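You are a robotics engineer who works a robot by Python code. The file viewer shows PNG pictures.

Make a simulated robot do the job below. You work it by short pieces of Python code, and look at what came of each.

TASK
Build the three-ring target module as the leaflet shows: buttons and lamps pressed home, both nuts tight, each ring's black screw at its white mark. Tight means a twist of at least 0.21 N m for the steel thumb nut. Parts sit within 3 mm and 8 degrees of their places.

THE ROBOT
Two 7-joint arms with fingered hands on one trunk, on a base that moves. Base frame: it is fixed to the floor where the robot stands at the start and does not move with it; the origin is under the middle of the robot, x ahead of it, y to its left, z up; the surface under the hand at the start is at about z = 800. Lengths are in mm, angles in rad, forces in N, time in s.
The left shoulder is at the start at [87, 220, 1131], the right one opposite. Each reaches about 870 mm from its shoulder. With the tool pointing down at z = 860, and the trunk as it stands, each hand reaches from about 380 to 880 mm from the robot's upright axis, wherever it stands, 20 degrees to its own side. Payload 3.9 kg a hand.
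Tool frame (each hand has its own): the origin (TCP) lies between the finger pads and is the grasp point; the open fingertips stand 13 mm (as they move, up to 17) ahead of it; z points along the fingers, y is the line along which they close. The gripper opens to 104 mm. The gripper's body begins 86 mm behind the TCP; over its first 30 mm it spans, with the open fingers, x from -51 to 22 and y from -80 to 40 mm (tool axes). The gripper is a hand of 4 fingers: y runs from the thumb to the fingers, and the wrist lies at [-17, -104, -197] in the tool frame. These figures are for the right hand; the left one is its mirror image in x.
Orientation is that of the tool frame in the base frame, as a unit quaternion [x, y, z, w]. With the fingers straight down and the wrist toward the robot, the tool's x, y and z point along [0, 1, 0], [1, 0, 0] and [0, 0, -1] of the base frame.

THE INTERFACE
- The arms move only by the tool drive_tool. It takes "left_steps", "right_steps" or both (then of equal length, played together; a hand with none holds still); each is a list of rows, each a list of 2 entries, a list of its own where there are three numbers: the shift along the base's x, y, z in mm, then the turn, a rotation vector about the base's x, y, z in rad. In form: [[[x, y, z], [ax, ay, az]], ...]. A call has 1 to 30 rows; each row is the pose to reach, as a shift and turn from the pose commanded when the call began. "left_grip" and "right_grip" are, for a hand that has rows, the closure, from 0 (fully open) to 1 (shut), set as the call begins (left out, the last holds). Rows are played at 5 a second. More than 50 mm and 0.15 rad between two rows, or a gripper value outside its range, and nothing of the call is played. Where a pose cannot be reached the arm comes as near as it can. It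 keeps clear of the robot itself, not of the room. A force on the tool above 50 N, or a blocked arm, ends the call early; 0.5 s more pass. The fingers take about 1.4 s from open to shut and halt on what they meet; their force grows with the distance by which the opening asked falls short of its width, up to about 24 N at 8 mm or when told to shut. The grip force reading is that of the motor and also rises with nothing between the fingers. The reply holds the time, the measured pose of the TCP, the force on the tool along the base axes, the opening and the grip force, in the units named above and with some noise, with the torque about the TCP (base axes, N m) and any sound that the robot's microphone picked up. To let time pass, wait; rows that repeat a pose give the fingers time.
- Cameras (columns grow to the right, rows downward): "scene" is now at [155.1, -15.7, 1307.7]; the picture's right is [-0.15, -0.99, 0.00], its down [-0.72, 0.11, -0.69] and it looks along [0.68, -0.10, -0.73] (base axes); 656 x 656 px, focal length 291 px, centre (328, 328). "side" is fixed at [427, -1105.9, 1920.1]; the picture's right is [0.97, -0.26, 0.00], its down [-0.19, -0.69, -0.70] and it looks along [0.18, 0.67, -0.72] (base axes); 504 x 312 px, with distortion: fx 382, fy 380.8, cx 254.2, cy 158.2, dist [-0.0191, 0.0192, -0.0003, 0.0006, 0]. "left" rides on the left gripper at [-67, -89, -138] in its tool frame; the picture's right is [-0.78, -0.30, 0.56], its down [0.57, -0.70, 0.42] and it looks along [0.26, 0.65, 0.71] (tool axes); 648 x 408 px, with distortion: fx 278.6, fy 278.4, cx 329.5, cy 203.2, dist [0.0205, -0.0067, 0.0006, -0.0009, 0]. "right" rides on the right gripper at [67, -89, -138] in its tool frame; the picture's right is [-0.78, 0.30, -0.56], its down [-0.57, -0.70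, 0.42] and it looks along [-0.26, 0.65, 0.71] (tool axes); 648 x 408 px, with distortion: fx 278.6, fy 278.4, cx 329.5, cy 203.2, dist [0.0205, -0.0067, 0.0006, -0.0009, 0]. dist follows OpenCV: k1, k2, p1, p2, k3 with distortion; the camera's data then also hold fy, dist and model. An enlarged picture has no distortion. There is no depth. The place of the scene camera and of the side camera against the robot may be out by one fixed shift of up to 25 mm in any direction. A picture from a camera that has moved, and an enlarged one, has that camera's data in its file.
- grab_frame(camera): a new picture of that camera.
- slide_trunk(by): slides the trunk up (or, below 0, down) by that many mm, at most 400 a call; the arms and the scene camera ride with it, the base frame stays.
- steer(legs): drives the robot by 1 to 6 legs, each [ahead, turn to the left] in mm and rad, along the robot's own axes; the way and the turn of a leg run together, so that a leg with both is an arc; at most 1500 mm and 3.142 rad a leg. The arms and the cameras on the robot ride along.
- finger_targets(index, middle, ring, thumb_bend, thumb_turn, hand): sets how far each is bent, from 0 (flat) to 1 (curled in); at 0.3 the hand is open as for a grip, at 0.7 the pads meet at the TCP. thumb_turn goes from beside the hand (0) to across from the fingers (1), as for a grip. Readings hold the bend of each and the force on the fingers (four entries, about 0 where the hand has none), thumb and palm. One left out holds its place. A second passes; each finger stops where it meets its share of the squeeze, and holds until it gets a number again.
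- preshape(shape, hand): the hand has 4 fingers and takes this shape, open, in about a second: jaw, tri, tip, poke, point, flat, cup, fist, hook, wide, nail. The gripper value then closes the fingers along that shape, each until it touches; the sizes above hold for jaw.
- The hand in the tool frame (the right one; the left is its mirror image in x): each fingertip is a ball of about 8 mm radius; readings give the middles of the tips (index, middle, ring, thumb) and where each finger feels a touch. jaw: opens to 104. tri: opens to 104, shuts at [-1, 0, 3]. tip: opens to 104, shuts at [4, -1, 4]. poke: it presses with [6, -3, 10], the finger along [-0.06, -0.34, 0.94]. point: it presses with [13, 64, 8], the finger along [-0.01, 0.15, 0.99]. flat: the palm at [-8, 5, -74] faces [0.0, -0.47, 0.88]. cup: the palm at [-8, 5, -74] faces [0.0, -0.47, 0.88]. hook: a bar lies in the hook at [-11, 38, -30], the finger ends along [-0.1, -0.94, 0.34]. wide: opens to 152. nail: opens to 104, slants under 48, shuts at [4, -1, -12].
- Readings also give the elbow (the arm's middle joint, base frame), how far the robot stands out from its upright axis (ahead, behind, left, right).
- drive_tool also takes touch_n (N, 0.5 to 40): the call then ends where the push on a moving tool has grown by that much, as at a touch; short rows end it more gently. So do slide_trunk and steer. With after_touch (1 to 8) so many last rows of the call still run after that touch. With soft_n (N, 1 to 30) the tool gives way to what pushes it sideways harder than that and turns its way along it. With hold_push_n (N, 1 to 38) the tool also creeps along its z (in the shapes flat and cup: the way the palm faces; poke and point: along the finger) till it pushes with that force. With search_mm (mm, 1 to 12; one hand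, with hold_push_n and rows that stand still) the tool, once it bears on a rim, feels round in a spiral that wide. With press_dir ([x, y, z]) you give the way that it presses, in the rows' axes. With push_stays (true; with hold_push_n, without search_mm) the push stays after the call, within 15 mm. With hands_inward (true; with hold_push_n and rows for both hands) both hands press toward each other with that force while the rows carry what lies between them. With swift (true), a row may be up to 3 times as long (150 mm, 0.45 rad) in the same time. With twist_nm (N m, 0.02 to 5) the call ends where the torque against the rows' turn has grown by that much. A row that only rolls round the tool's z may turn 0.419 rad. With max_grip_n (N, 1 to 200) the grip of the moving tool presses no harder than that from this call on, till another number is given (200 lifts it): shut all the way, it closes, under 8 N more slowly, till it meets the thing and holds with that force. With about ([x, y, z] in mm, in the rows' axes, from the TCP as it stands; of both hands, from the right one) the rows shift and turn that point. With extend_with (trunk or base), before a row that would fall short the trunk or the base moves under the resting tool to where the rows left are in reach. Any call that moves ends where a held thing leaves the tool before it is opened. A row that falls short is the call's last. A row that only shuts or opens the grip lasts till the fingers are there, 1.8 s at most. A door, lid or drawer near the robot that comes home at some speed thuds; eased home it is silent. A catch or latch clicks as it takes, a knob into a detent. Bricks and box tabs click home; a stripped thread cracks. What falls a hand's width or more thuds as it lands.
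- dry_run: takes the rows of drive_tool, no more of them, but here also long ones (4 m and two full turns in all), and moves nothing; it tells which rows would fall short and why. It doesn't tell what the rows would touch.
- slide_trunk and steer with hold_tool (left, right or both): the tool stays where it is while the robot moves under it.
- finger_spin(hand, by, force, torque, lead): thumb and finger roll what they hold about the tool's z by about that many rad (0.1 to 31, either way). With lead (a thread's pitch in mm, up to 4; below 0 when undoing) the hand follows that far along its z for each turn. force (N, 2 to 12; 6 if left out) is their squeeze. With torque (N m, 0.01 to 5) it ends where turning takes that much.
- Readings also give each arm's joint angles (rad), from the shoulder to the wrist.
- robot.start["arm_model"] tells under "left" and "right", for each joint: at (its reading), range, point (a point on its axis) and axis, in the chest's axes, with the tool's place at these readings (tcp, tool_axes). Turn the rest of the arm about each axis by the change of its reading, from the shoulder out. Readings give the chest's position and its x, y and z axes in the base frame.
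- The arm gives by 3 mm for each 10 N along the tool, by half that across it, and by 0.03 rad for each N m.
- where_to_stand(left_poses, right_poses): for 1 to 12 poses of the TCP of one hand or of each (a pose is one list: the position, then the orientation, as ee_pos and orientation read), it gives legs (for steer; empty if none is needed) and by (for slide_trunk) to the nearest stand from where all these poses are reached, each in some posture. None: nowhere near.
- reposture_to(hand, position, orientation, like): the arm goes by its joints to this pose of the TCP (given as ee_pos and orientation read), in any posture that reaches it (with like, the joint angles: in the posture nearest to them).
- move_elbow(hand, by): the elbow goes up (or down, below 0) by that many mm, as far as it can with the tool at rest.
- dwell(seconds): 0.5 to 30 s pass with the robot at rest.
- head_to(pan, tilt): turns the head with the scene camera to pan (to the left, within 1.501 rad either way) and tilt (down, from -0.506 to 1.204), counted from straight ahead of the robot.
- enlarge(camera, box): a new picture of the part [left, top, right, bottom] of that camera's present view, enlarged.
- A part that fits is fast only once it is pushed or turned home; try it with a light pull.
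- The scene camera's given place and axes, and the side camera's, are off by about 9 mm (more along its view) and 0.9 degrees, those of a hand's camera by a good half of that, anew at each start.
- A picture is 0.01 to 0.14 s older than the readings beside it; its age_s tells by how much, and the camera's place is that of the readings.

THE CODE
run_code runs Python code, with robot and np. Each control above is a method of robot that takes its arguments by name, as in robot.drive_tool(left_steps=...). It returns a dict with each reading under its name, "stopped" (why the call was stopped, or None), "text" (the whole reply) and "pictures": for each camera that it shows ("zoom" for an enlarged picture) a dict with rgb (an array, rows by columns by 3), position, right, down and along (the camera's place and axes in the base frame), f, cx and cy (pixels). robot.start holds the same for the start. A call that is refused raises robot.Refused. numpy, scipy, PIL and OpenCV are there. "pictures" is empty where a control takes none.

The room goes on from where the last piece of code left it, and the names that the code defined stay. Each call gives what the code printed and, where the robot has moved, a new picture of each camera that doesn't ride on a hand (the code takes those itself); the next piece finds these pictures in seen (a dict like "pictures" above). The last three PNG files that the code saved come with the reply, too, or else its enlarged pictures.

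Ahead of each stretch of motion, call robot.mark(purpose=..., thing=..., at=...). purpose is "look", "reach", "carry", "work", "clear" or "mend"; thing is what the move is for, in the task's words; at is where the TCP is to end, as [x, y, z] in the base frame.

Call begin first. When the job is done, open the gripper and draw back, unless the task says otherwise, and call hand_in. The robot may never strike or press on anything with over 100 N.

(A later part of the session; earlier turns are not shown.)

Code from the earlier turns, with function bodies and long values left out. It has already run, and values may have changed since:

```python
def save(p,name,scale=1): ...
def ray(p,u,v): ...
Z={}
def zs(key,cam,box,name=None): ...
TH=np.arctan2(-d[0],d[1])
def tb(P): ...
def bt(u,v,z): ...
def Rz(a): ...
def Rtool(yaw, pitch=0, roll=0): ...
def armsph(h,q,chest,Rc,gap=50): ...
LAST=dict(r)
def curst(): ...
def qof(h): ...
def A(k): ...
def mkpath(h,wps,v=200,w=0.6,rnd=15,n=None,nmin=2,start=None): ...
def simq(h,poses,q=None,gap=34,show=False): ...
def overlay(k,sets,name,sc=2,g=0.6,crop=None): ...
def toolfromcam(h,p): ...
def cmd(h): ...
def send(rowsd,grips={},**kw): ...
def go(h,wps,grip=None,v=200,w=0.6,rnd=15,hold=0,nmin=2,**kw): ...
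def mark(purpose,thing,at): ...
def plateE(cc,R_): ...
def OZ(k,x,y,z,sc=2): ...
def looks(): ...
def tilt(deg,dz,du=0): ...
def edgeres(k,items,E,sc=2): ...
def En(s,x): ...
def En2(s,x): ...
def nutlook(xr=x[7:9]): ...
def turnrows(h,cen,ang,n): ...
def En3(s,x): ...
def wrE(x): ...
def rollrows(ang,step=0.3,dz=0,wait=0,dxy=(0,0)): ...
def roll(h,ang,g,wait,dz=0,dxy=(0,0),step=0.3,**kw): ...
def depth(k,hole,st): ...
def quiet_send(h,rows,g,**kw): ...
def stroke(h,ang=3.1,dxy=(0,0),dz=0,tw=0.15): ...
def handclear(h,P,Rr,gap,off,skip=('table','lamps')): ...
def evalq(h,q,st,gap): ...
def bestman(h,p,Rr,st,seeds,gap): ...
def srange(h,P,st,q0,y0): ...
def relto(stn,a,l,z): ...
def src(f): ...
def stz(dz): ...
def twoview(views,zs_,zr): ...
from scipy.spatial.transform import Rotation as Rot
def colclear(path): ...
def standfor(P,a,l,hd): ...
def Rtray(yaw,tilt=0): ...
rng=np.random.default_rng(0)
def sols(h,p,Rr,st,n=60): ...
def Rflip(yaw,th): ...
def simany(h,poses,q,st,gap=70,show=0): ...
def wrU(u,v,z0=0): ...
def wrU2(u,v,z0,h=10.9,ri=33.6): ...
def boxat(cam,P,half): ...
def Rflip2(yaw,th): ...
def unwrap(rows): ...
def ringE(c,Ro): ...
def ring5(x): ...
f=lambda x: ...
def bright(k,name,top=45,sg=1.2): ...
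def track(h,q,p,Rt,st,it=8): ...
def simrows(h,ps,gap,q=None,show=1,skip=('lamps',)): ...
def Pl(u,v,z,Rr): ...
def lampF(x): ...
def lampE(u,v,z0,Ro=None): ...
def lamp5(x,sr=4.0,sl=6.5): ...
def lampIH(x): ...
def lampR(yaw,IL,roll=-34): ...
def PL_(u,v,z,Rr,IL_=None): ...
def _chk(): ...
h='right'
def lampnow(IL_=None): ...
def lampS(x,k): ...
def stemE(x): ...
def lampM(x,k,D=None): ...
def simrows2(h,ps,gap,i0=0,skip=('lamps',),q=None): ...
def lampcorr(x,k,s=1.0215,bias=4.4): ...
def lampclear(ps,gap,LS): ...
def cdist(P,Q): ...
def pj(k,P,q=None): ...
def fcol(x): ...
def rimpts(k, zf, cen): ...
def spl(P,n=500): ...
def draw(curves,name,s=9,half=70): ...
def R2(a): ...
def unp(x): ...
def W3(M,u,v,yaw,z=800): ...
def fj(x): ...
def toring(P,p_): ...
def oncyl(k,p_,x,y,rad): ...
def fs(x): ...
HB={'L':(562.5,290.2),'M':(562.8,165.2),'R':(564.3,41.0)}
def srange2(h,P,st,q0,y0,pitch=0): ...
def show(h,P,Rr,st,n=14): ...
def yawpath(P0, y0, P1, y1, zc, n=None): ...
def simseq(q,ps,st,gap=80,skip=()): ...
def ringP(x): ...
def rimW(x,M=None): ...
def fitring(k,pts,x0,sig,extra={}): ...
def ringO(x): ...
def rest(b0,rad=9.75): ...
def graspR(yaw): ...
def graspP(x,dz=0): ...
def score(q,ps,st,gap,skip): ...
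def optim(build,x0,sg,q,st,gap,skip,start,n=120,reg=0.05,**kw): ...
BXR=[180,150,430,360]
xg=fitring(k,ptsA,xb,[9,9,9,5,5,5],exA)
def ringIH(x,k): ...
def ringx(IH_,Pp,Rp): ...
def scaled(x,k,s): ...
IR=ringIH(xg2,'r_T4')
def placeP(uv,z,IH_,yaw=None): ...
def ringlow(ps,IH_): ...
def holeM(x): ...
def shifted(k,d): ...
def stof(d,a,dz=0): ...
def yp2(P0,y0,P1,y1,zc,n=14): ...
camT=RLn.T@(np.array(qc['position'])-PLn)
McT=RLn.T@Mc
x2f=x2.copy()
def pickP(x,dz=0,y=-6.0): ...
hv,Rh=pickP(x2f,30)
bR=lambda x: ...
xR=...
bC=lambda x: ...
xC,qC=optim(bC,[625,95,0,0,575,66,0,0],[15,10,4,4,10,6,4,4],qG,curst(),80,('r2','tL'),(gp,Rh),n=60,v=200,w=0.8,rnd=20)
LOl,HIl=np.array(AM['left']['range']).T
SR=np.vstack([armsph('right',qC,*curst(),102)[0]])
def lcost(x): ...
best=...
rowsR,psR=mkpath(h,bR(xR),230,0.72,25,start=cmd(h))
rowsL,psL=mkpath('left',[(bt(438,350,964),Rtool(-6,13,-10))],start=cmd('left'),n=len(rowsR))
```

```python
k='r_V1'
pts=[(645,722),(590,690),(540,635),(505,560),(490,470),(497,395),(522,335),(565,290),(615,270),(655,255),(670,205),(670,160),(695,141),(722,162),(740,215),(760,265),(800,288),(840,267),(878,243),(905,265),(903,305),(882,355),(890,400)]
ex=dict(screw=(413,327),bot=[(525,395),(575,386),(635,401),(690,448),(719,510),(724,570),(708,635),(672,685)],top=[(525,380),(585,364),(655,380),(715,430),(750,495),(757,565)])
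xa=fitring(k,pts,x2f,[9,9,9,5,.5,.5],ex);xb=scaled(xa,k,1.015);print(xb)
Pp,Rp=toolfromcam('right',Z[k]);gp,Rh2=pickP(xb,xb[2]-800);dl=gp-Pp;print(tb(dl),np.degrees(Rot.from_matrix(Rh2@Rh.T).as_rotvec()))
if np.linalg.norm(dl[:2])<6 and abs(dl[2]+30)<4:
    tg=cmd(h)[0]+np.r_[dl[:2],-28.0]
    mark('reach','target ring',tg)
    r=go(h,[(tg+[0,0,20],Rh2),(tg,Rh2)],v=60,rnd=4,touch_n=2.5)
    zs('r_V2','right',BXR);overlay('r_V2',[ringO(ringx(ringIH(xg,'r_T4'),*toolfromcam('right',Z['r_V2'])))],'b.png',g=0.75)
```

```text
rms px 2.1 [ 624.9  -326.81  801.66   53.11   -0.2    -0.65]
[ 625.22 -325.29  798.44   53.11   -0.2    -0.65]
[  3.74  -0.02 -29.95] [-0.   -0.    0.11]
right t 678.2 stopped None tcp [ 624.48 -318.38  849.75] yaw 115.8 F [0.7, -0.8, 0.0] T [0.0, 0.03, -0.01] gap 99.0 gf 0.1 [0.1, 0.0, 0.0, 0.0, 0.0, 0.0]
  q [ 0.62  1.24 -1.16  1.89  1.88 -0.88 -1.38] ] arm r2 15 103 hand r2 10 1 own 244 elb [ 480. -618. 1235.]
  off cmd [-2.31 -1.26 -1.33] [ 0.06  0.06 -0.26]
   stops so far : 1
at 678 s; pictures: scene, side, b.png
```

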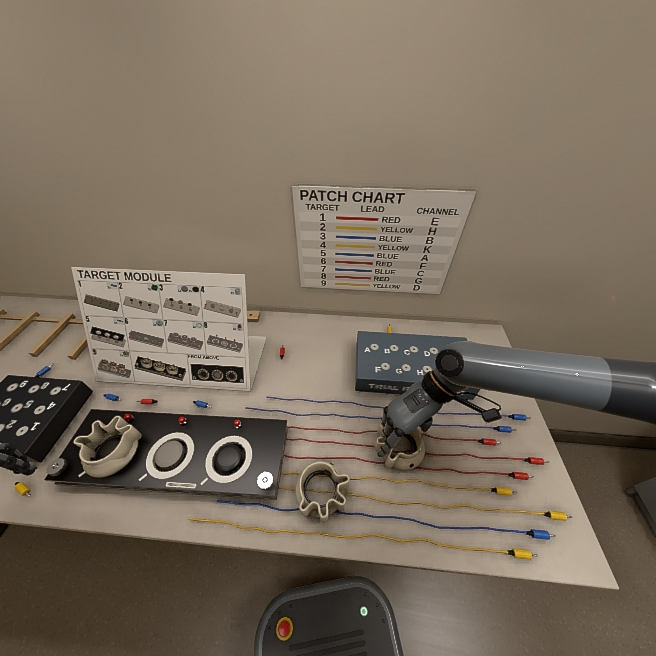

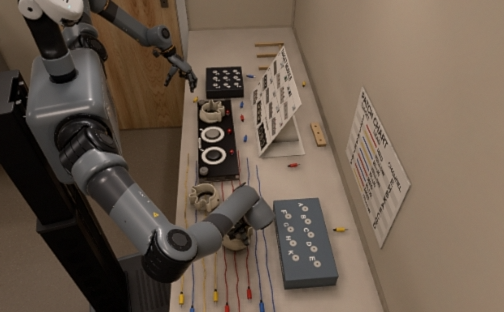

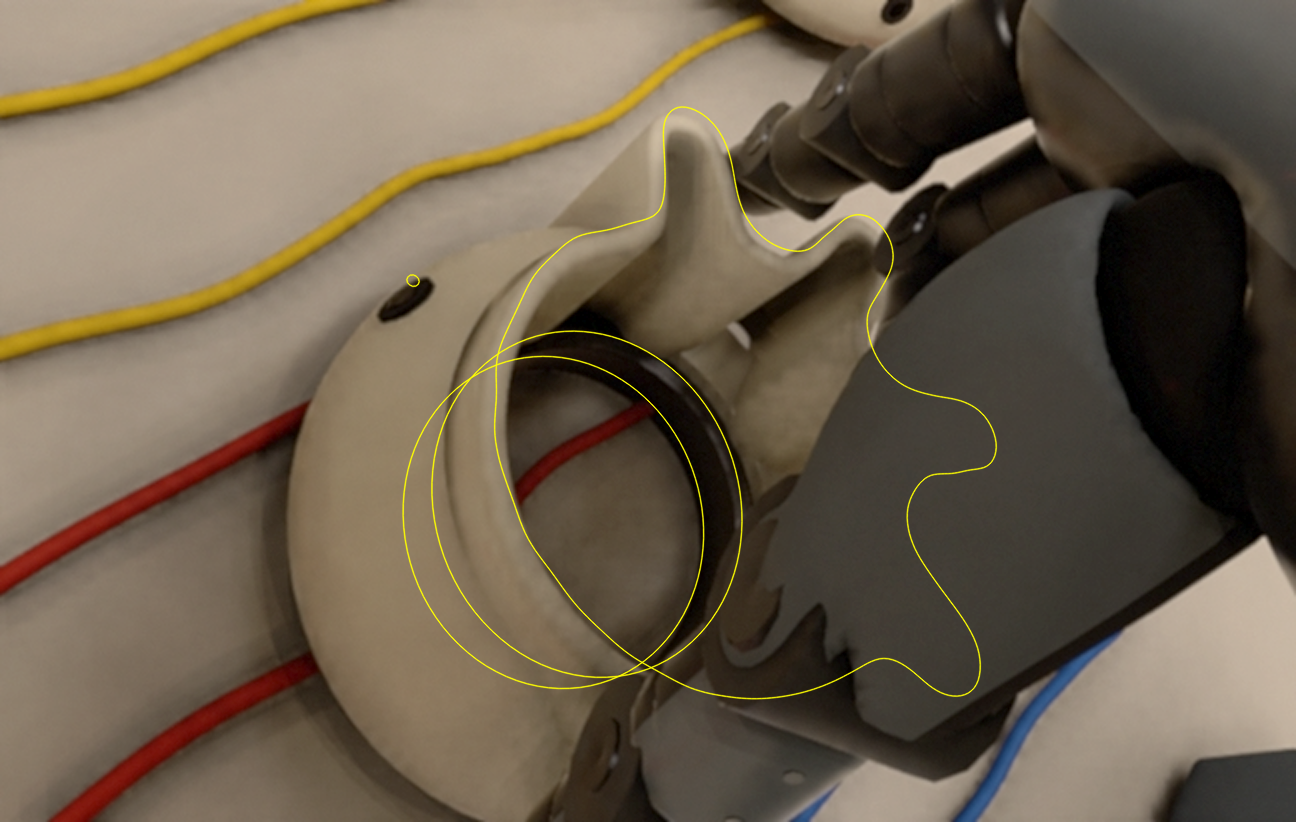

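```python
r=send({h:[[[0,0,-1],[0,0,0]]]+[[[0,0,-2],[0,0,0]]]*4},{h:0.6},max_grip_n=15)
zs('r_V3','right',BXR);print(LAST['right_fingertips'])
ff=LAST['right_finger forces']
if min(ff[0],ff[4])>7 and 80<LAST['right_finger_gap']<93:
    mark('carry','target ring',cmd(h)[0]+[0,0,60])
    r=go(h,[(cmd(h)[0]+[0,0,60],None)],v=100)
    zs('r_V4','right',BXR);overlay('r_V4',[],'a.png',g=0.75)
overlay('r_V3',[ringO(ringx(ringIH(xg,'r_T4'),*toolfromcam('right',Z['r_V3'])))],'b.png',g=0.75);
```

```text
right t 679.7 stopped None tcp [ 626.02 -318.44  850.19] yaw 115.7 F [0.0, 1.2, 5.3] T [0.17, 0.08, 0.0] gap 92.1 gf 14.6 [16.5, 0.0, 0.0, 0.0, 15.7, 0.0]
  q [ 0.62  1.24 -1.15  1.88  1.89 -0.88 -1.39] ] arm r2 15 103 hand r2 10 1 own 244 elb [ 480. -619. 1235.]
  off cmd [-0.77 -1.32  1.12] [ 0.27  0.16 -0.29]
   right_mean force : [-0.05, 0.79, 3.27]
   right_touch : [[10.3, 37.0, -3.4], None, None, [-0.2, -44.6, -6.7]]
   stops so far : 1
[[11.9, 45.1, 5.8], [-10.2, -3.5, -52.9], [-29.2, -6.8, -60.9], [-0.4, -51.1, 3.5]]
right t 681.0 stopped stopped in row 5 (right hand): the held thing left the tool; the commanded pose is now the measured one tcp [ 623.7  -317.19  881.92] yaw 115.9 F [-0.5, -0.2, 0.1] T [0.01, -0.02, 0.02] gap 40.5 gf 0.0 [0.0, 0.0, 0.0, 0.0, 0.1, 0.0]
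  q [ 0.63  1.31 -1.11  1.97  1.9  -0.9  -1.33] ] arm r2 15 134 hand r2 10 32 own 249 elb [ 474. -627. 1252.]
   stops so far : 1
at 681 s; pictures: scene, side, a.png, b.png
```

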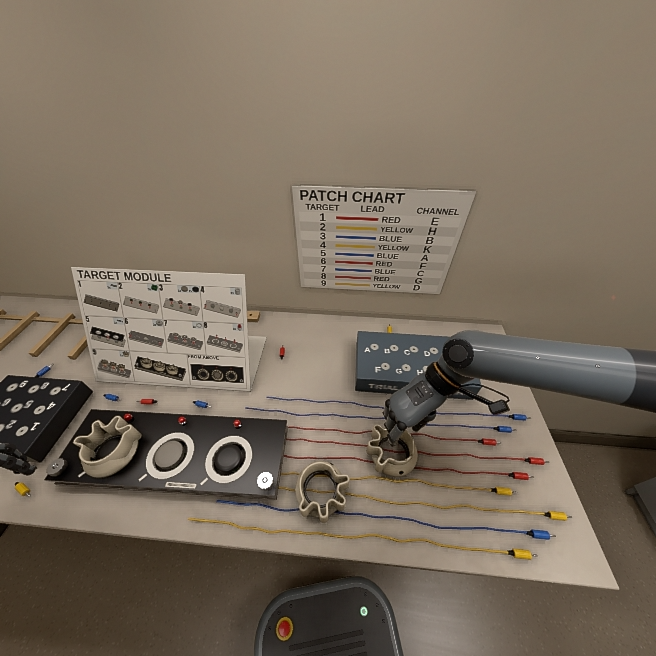

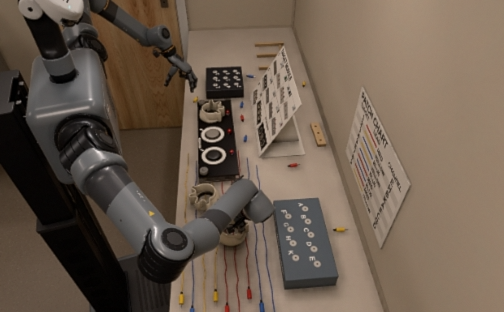

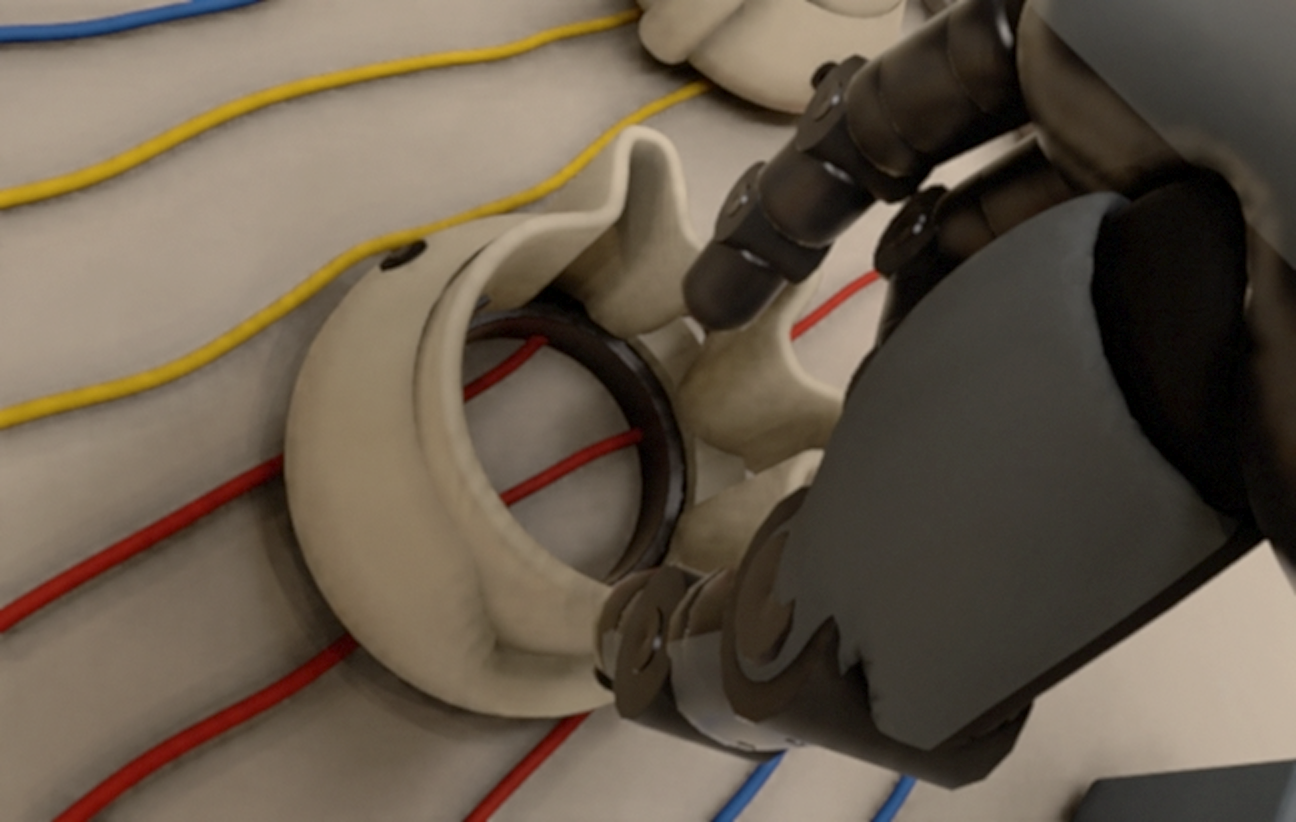

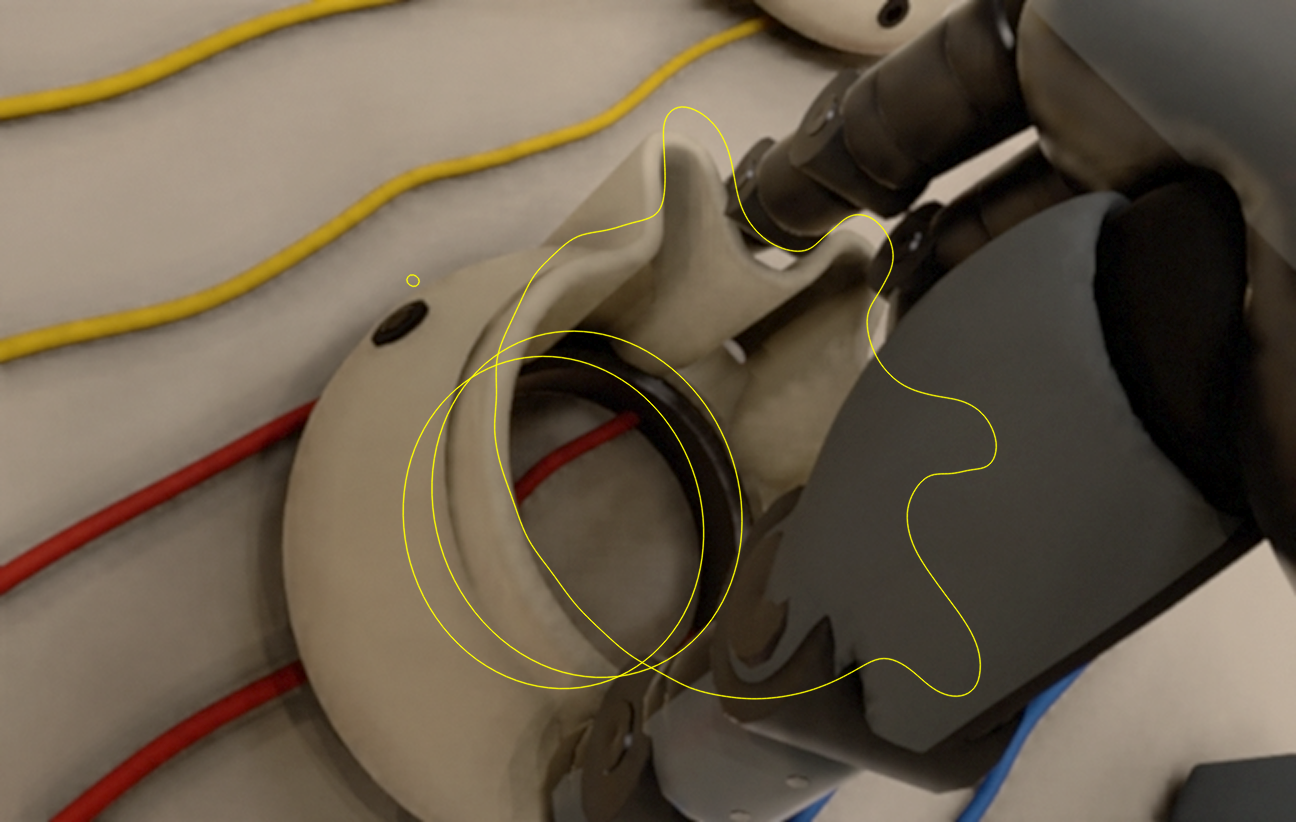

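```python
def ontool(k,x,y,xp):
    Pp,Rp=toolfromcam('right',Z[k]);o,d=ray(A(k),(x+.5)/2-.5,(y+.5)/2-.5);o=Rp.T@(o-Pp);d=Rp.T@d;return (o+d*(xp-o[0])/d[0]).round(1)
for k,dip,pip,ip,tips in (('r_T4',(760,143),(833,90),(633,705),[[10.9,47.8,5.4],[-0.6,-45.8,4.1]]),('r_V3',(748,173),(820,118),(622,733),[[11.9,45.1,5.8],[-0.4,-51.1,3.5]]),('r_V2',(758,143),(830,92),(607,760),[[12.7,53.9,4.1],[-0.2,-60,0.6]]),('r_V4',(738,203),(826,108),(650,640),[LAST['right_fingertips'][0],LAST['right_fingertips'][3]])):
    D_=ontool(k,*dip,tips[0][0]+9);P_=ontool(k,*pip,tips[0][0]+10);I_=ontool(k,*ip,tips[1][0]+10.5)
    print(k,'tip',tips[0],'DIP',D_,'PIP',P_,'splay %.0f'%np.degrees(np.arctan2(tips[0][1]-D_[1],tips[0][2]-D_[2])),'| thumb',tips[1],I_,'splay %.0f'%np.degrees(np.arctan2(I_[1]-tips[1][1],tips[1][2]-I_[2])))
k='r_V3'
pts=[(620,680),(570,625),(520,560),(498,480),(498,410),(510,345),(540,298),(585,270),(630,255),(652,235),(652,185),(652,150),(675,137),(700,160),(715,205),(738,250),(775,277),(812,262),(843,238)]
xf=fitring(k,pts,xa,[9,9,9,9,9,9],dict(screw=(399,323)));print('failed grasp, ring in tool',ringIH(scaled(xf,k,1.011),k)[0],'good',IR[0])
zs('sc_V5','scene',boxat('scene',bt(605,-305,830),42));overlay('sc_V5',[],'a.png',g=0.8)
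zs('r_V5','right',[170,150,400,350]);overlay('r_V5',[],'b.png',g=0.75);
```

```text
r_T4 tip [10.9, 47.8, 5.4] DIP [ 19.9  43.3 -12.9] PIP [ 20.9  37.6 -36.7] splay 14 | thumb [-0.6, -45.8, 4.1] [  9.9 -50.  -19.8] splay -10
r_V3 tip [11.9, 45.1, 5.8] DIP [ 20.9  32.8 -16. ] PIP [ 21.9  29.  -38.2] splay 29 | thumb [-0.4, -51.1, 3.5] [ 10.1 -53.3 -20. ] splay -5
r_V2 tip [12.7, 53.9, 4.1] DIP [ 21.7  38.8 -17. ] PIP [ 22.7  32.7 -40.1] splay 36 | thumb [-0.2, -60, 0.6] [ 10.3 -56.2 -19.1] splay 11
r_V4 tip [8.5, 28.6, 4.7] DIP [17.5 33.7 -7.8] PIP [ 18.5  40.  -31. ] splay -22 | thumb [-0.4, -30.4, 2.7] [ 10.1 -42.1 -18.6] splay -29
rms px 2.2 [ 627.32 -329.2   802.02   54.79   -2.17   -0.82]
failed grasp, ring in tool [  2.77 -10.27  50.05] good [ 4.94 -3.73 48.78]
scene [395.21 448.63]
at 681 s; pictures: a.png, b.png
```

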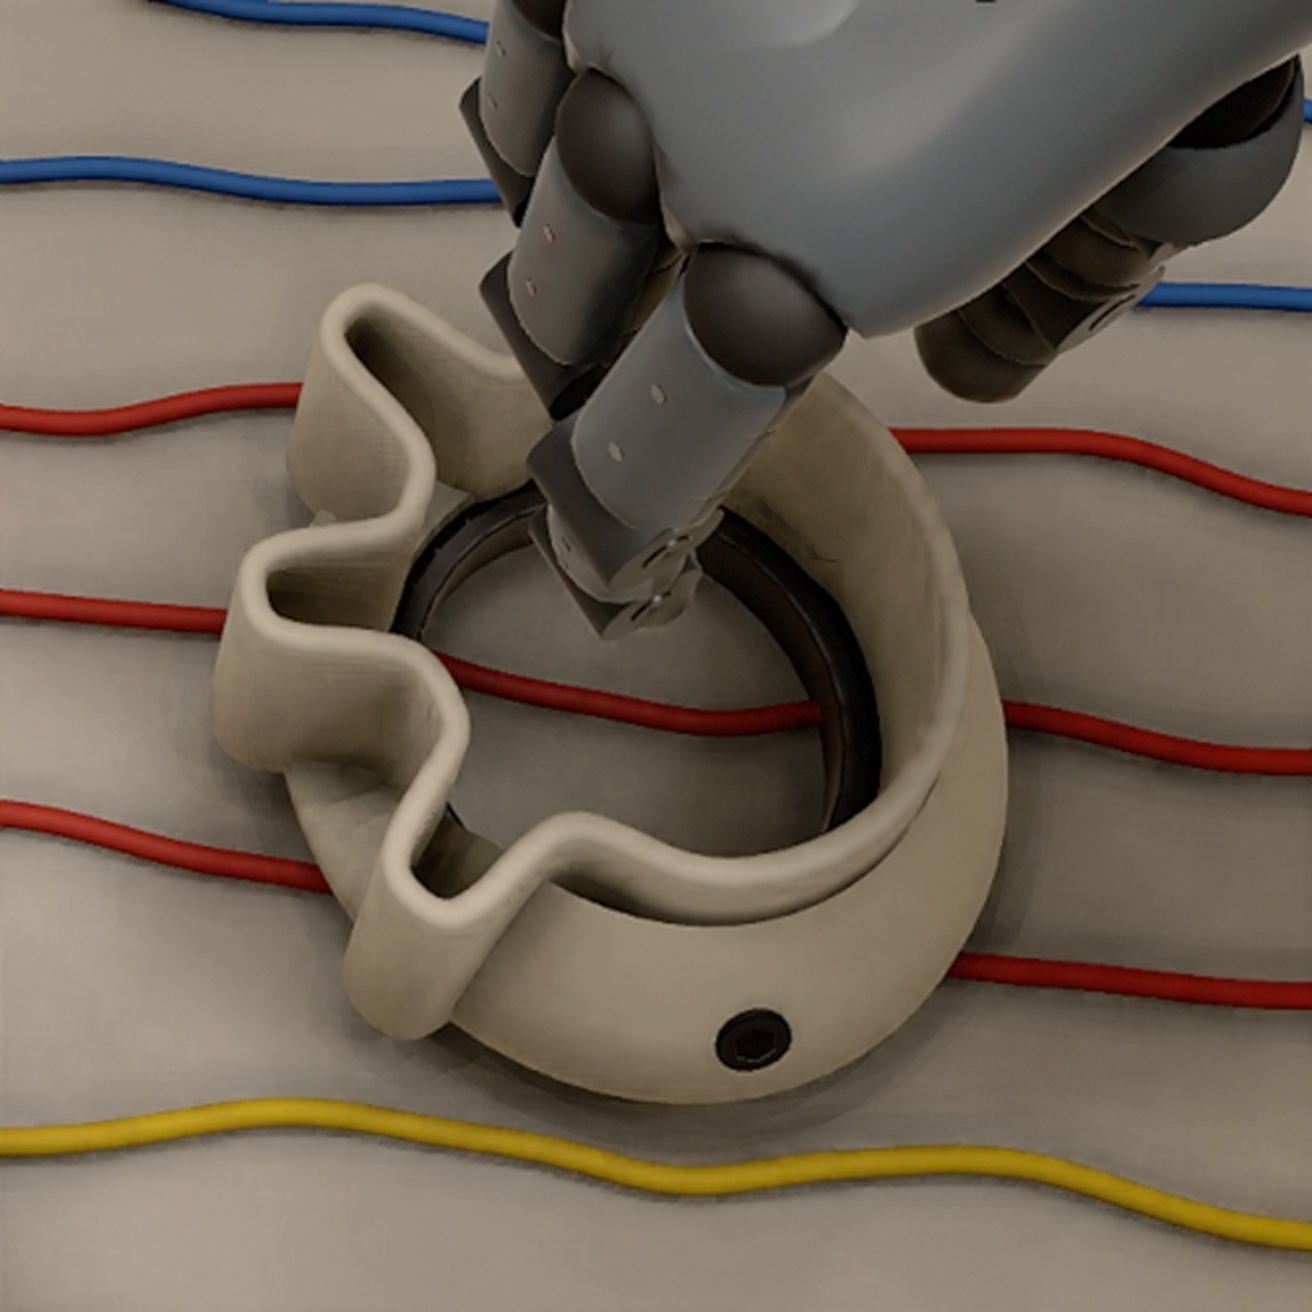

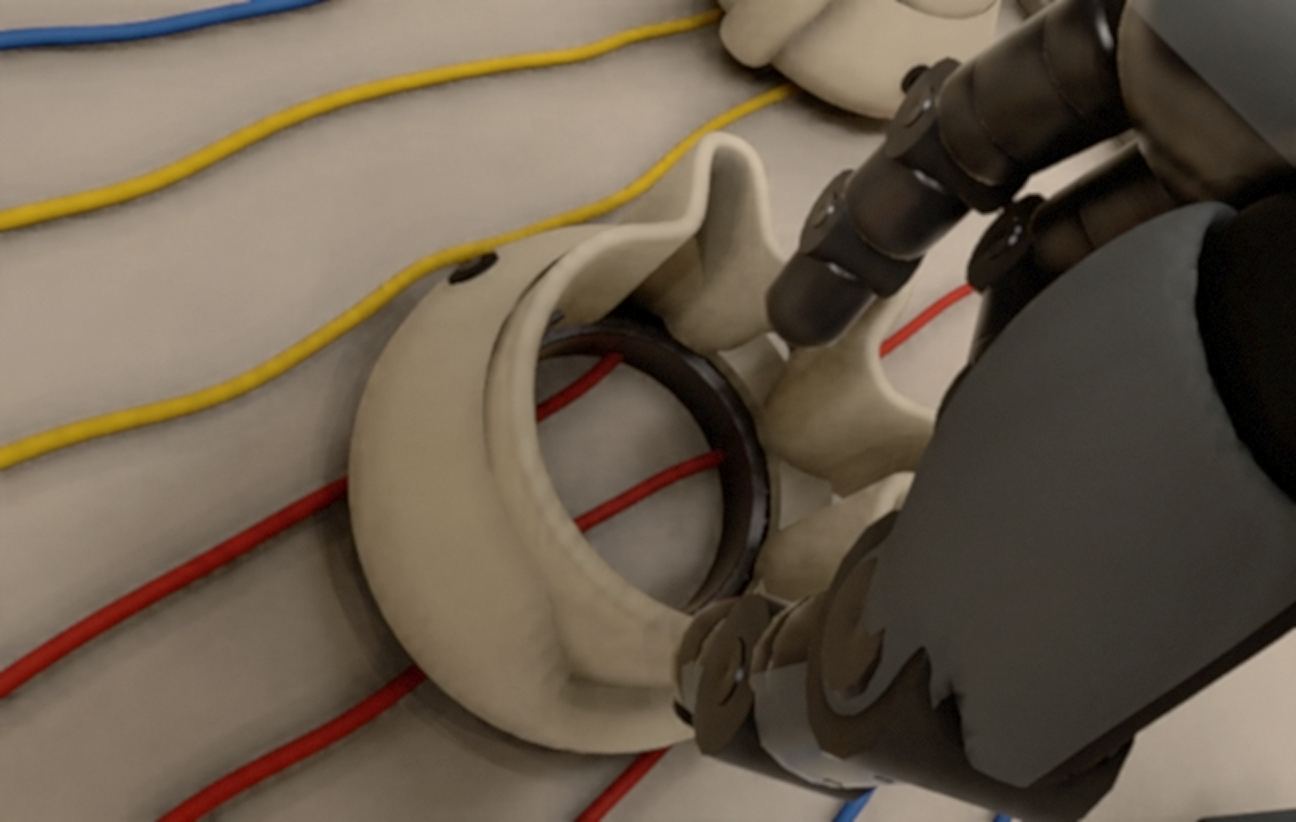

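```python
k='r_V5'
pts=[(675,622),(625,590),(570,535),(532,460),(523,380),(533,310),(565,262),(610,236),(660,230),(695,218),(703,180),(708,146),(730,139),(754,163),(763,210),(775,250),(873,345),(885,385),(925,417),(905,480),(875,495)]
ex=dict(screw=(473,267),bot=[(545,359),(600,354),(655,374),(700,420),(722,480),(718,545),(695,598)],top=[(545,340),(610,334),(675,356),(728,410),(755,480),(750,550)])
xa=fitring(k,pts[:-2],np.r_[612,-310,801,45,0,0],[19,19,9,15,.5,.5],ex);xb=scaled(xa,k,1.013);print(xb)
overlay(k,[ringO(xa)],'a.png',g=0.75)
Rp3=Rot.from_rotvec([np.radians(3),0,0]).as_matrix()
def pickP(x,dz=0,off=(4.4,-6.0,45.0)):
    Rr=Rz(TH+np.radians(x[3]))@IR[1].T@Rp3;return bt(x[0],x[1],800+dz)-Rr@np.array(off),Rr
gp,Rh2=pickP(xb,xb[2]-800);Pp,Rp=toolfromcam('right',Z[k]);print(tb(gp),tb(Pp),tb(cmd(h)[0]))
for t in ([12.7,53.9,4.1],[-0.2,-60,0.6],[12.7,43.8,-13],[-11,-2.3,-46.4]): print((gp+Rh2@np.array(t)-bt(*xb[:3]))@Rz(TH+np.radians(xb[3])))
```

```text
rms px 2.4 [ 610.33 -308.07  802.08   46.26    0.     -0.45]
[ 610.42 -306.53  799.24   46.26    0.     -0.45]
[ 612.   -297.74  843.97] [ 623.7  -317.19  881.92] [ 623.7  -317.19  881.92]
[20.57 58.53 38.49]
[-19.68 -48.56  46.51]
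[16.27 50.15 55.98]
[17.   -0.47 91.19]
at 681 s; pictures: a.png
```

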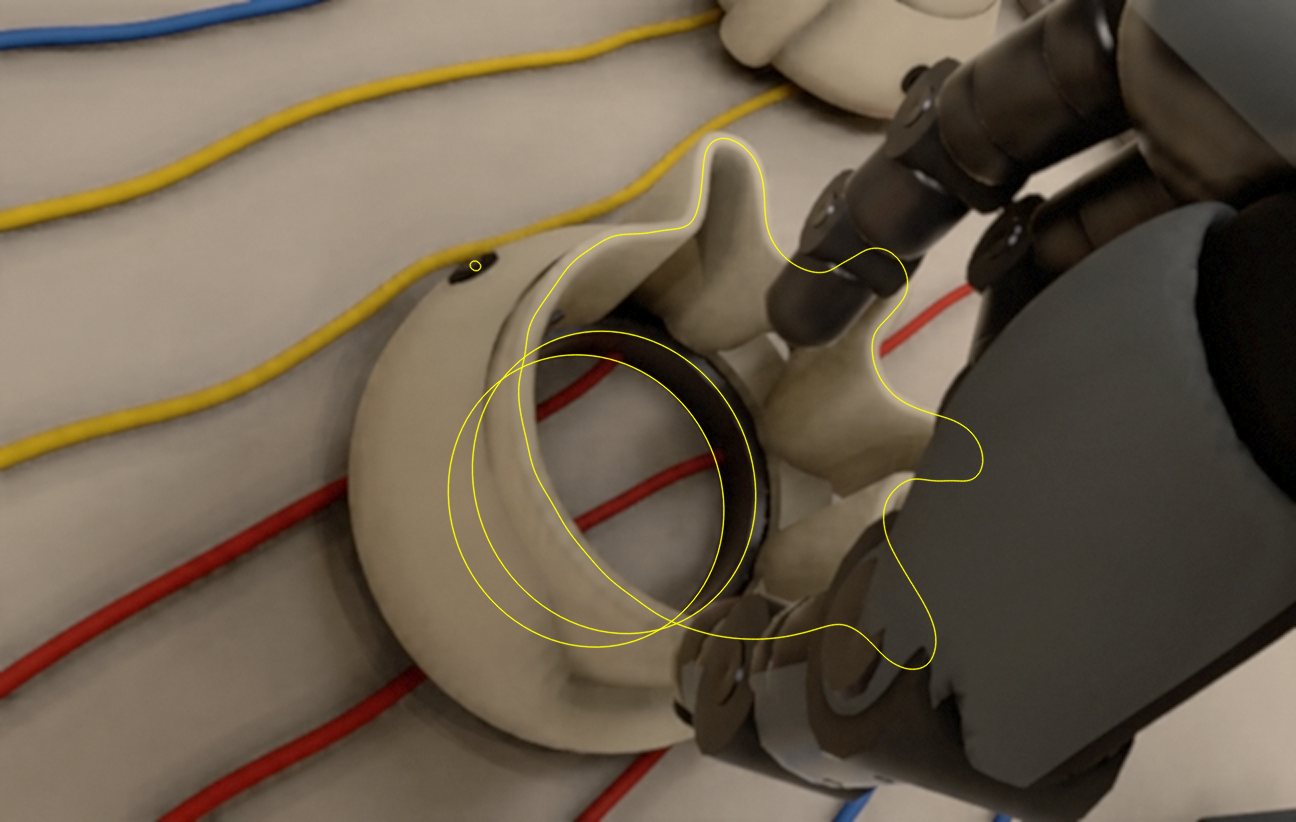

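```python
OFFP=(6.7,-6.0,45.0)
gp,Rh2=pickP(xb,xb[2]-800,OFFP)
mark('mend','target ring',gp)
hv=gp+[0,0,33]
rows,_=mkpath(h,[(hv,Rh2)],start=cmd(h),n=5)
r=send({h:rows},{h:0.0},max_grip_n=200)
zs('r_V6','right',[170,170,400,360]);k='r_V6'
Pp,Rp=toolfromcam('right',Z[k]);print(tb(Pp-hv),LAST['right_fingertips'])
overlay(k,[ringO(xa)],'a.png',g=0.75);
```

```text
right t 682.2 stopped None tcp [ 615.29 -296.39  876.48] yaw 109.2 F [0.1, 0.1, -0.2] T [0.0, 0.0, 0.0] gap 99.1 gf 0.0 [0.1, 0.1, 0.1, 0.0, 0.0, 0.0]
  q [ 0.64  1.3  -1.17  2.06  1.71 -0.79 -1.06] ] arm r2 15 132 hand r2 13 27 own 241 elb [ 475. -626. 1250.]
  off cmd [ 1.12  0.59 -0.49] [ 0.13  0.38 -0.02]
   stops so far : 1
[ 1.12  0.59 -0.49] [[12.6, 56.9, 1.9], [-11.2, -3.8, -46.5], [-30.0, -6.9, -53.4], [0.0, -60.5, 1.1]]
at 682 s; pictures: scene, side, a.png
```

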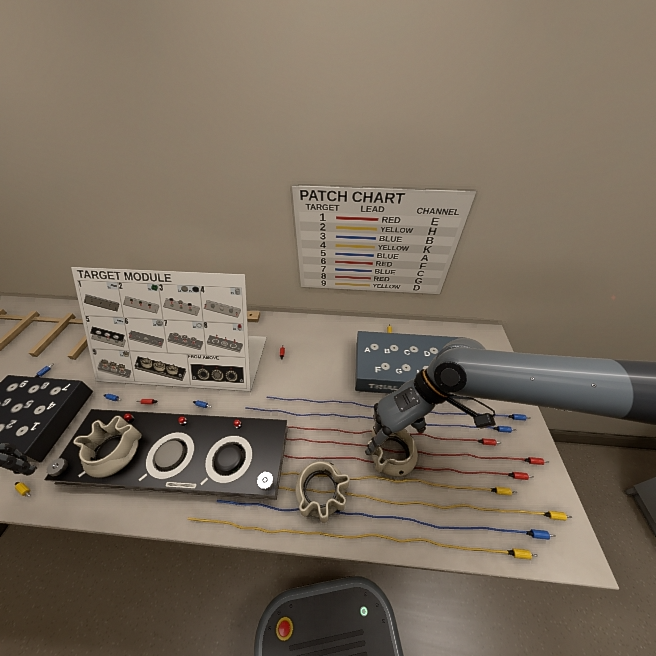

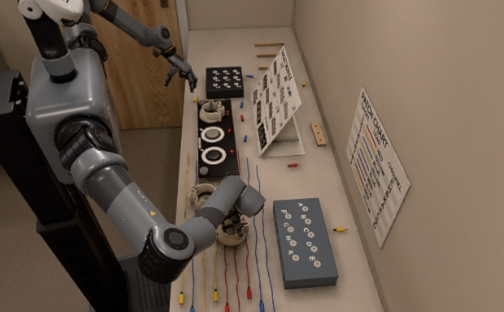

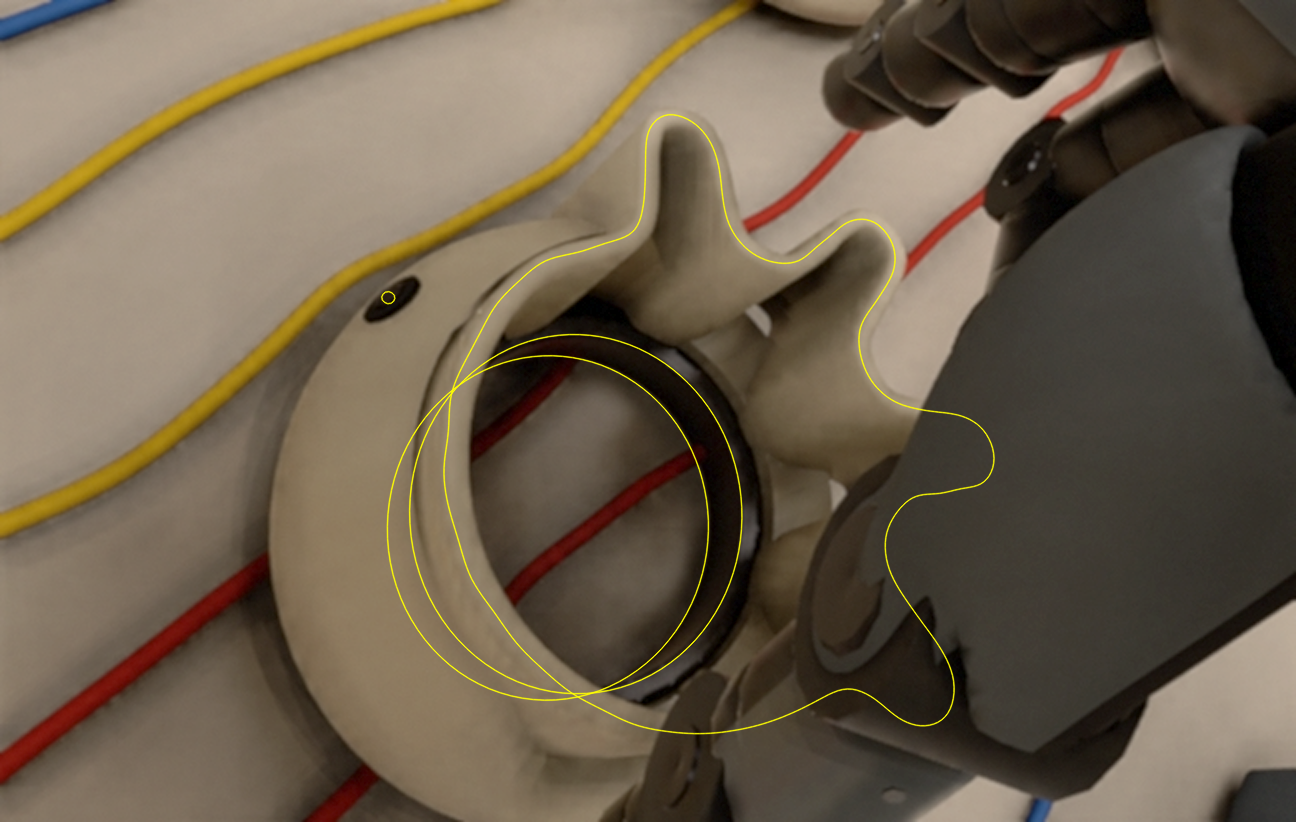

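```python
tg=gp+bt(-0.3,-0.2,0)
r=go(h,[(tg+[0,0,20],Rh2),(tg,Rh2)],v=60,rnd=4,touch_n=2.5)
zs('r_V7','right',BXR);overlay('r_V7',[ringO(xa)],'a.png',g=0.75);print(LAST['right_fingertips'])
zs('sc_V7','scene',boxat('scene',bt(605,-305,840),36));overlay('sc_V7',[],'b.png',g=0.7);
```

```text
right t 684.0 stopped None tcp [ 616.02 -297.27  845.2 ] yaw 109.3 F [0.1, 0.2, -0.2] T [0.0, 0.02, 0.01] gap 99.1 gf 0.0 [0.1, 0.0, 0.0, 0.0, 0.0, 0.0]
  q [ 0.61  1.23 -1.19  1.98  1.68 -0.77 -1.11] ] arm r2 15 101 hand r2 13 -4 own 242 elb [ 477. -618. 1230.]
  off cmd [ 2.15 -0.09  1.23] [0.22 0.31 0.09]
   stops so far : 1
[[12.6, 56.9, 1.9], [-11.2, -3.8, -46.5], [-30.0, -6.9, -53.4], [0.0, -60.5, 1.1]]
scene [395.94 446.69]
at 684 s; pictures: scene, side, a.png, b.png
```

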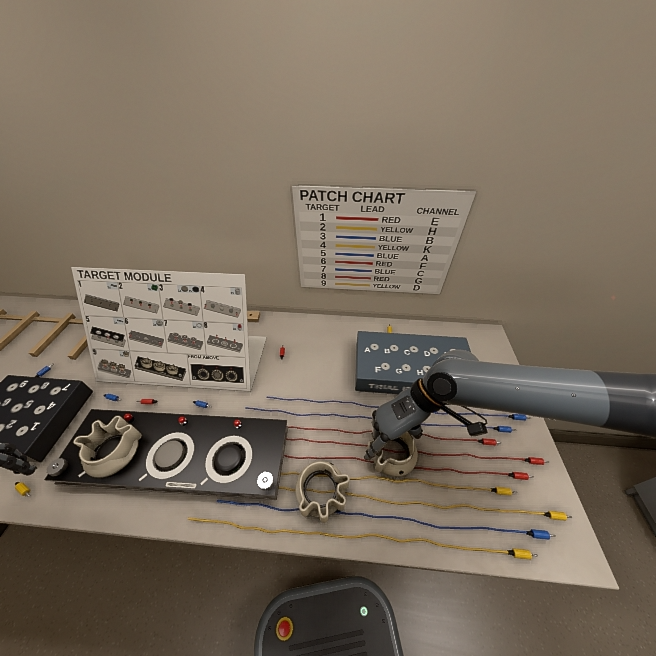

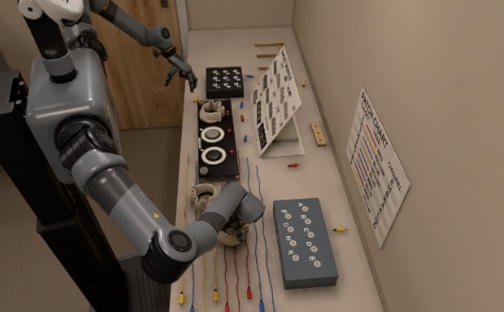

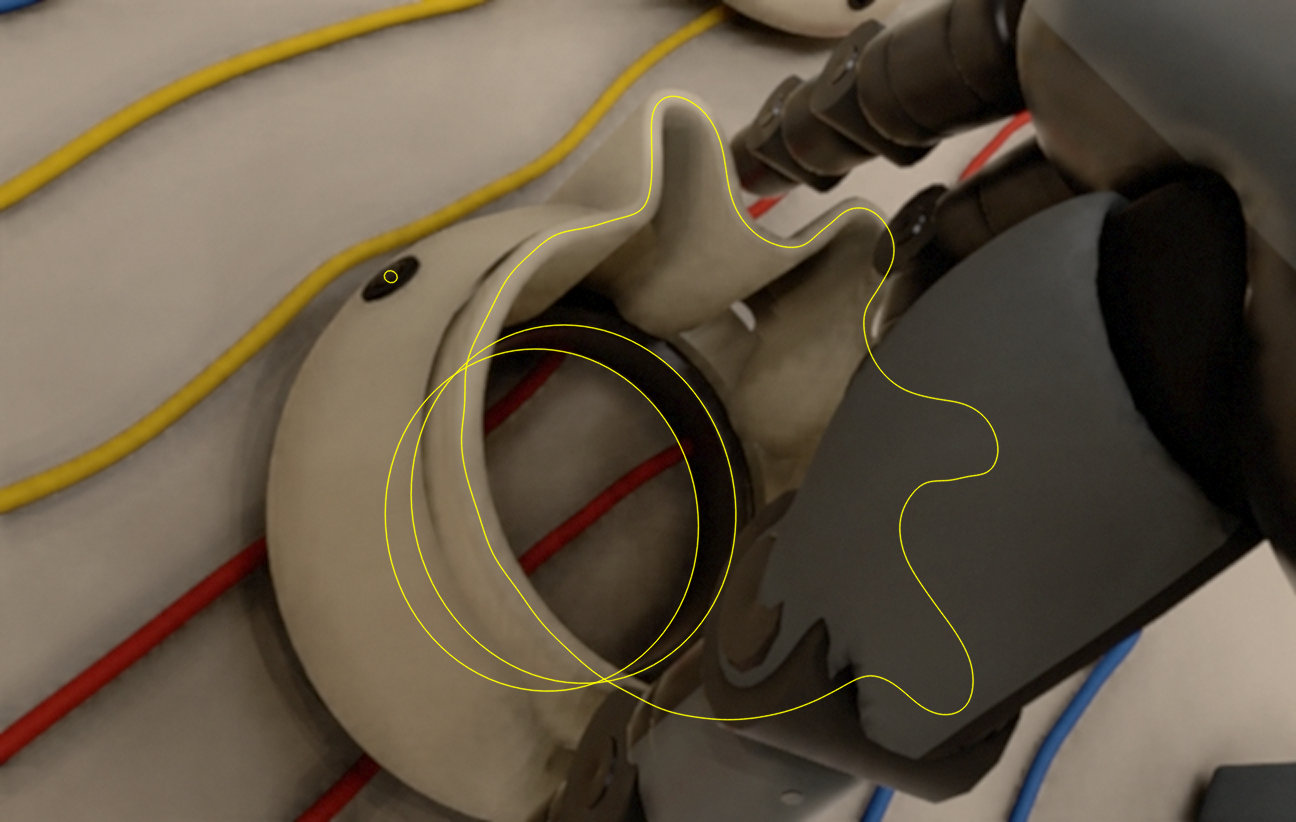

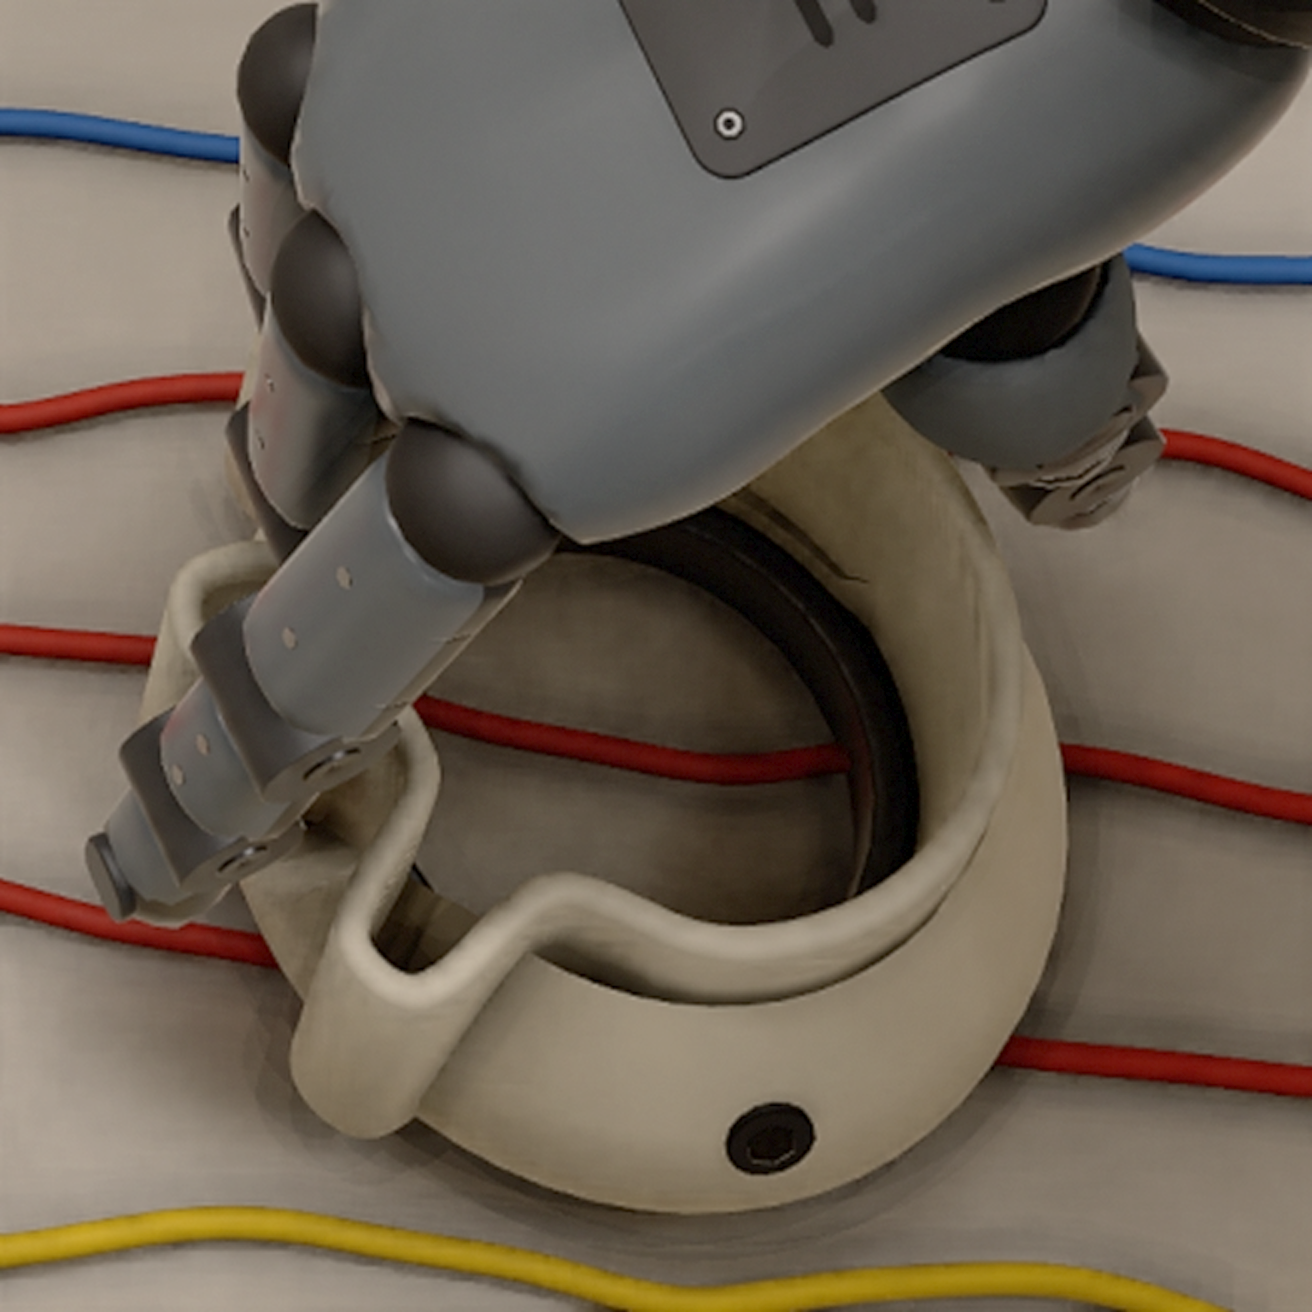

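```python
d_=bt(-1.2,-0.4,0)
r=send({h:[[list(d_),[0,0,0]]]*5},{h:0.6},max_grip_n=12)
zs('r_V8','right',BXR);overlay('r_V8',[ringO(xa)],'a.png',g=0.75);print(LAST['right_fingertips'])
zs('sc_V8','scene',boxat('scene',bt(605,-305,840),36));overlay('sc_V8',[],'b.png',g=0.7);
```

```text
right t 685.5 stopped None tcp [ 613.68 -298.94  845.85] yaw 109.2 F [0.4, -0.8, 0.6] T [0.05, 0.0, -0.02] gap 81.6 gf 12.1 [11.6, 0.0, 0.0, 0.0, 11.9, 0.1]
  q [ 0.6   1.24 -1.19  1.98  1.68 -0.77 -1.1 ] ] arm r2 15 101 hand r2 13 -4 own 241 elb [ 475. -619. 1231.]
  off cmd [ 1.01 -1.36  1.88] [ 0.22  0.25 -0.02]
   right_touch : [[9.9, 39.8, 4.4], None, None, [0.5, -44.1, -9.1]]
   stops so far : 1
[[10.8, 44.1, 5.0], [-11.2, -3.2, -53.3], [-30.8, -6.4, -60.5], [-1.1, -49.9, 3.4]]
scene [395.94 446.72]
at 685 s; pictures: scene, side, a.png, b.png
```

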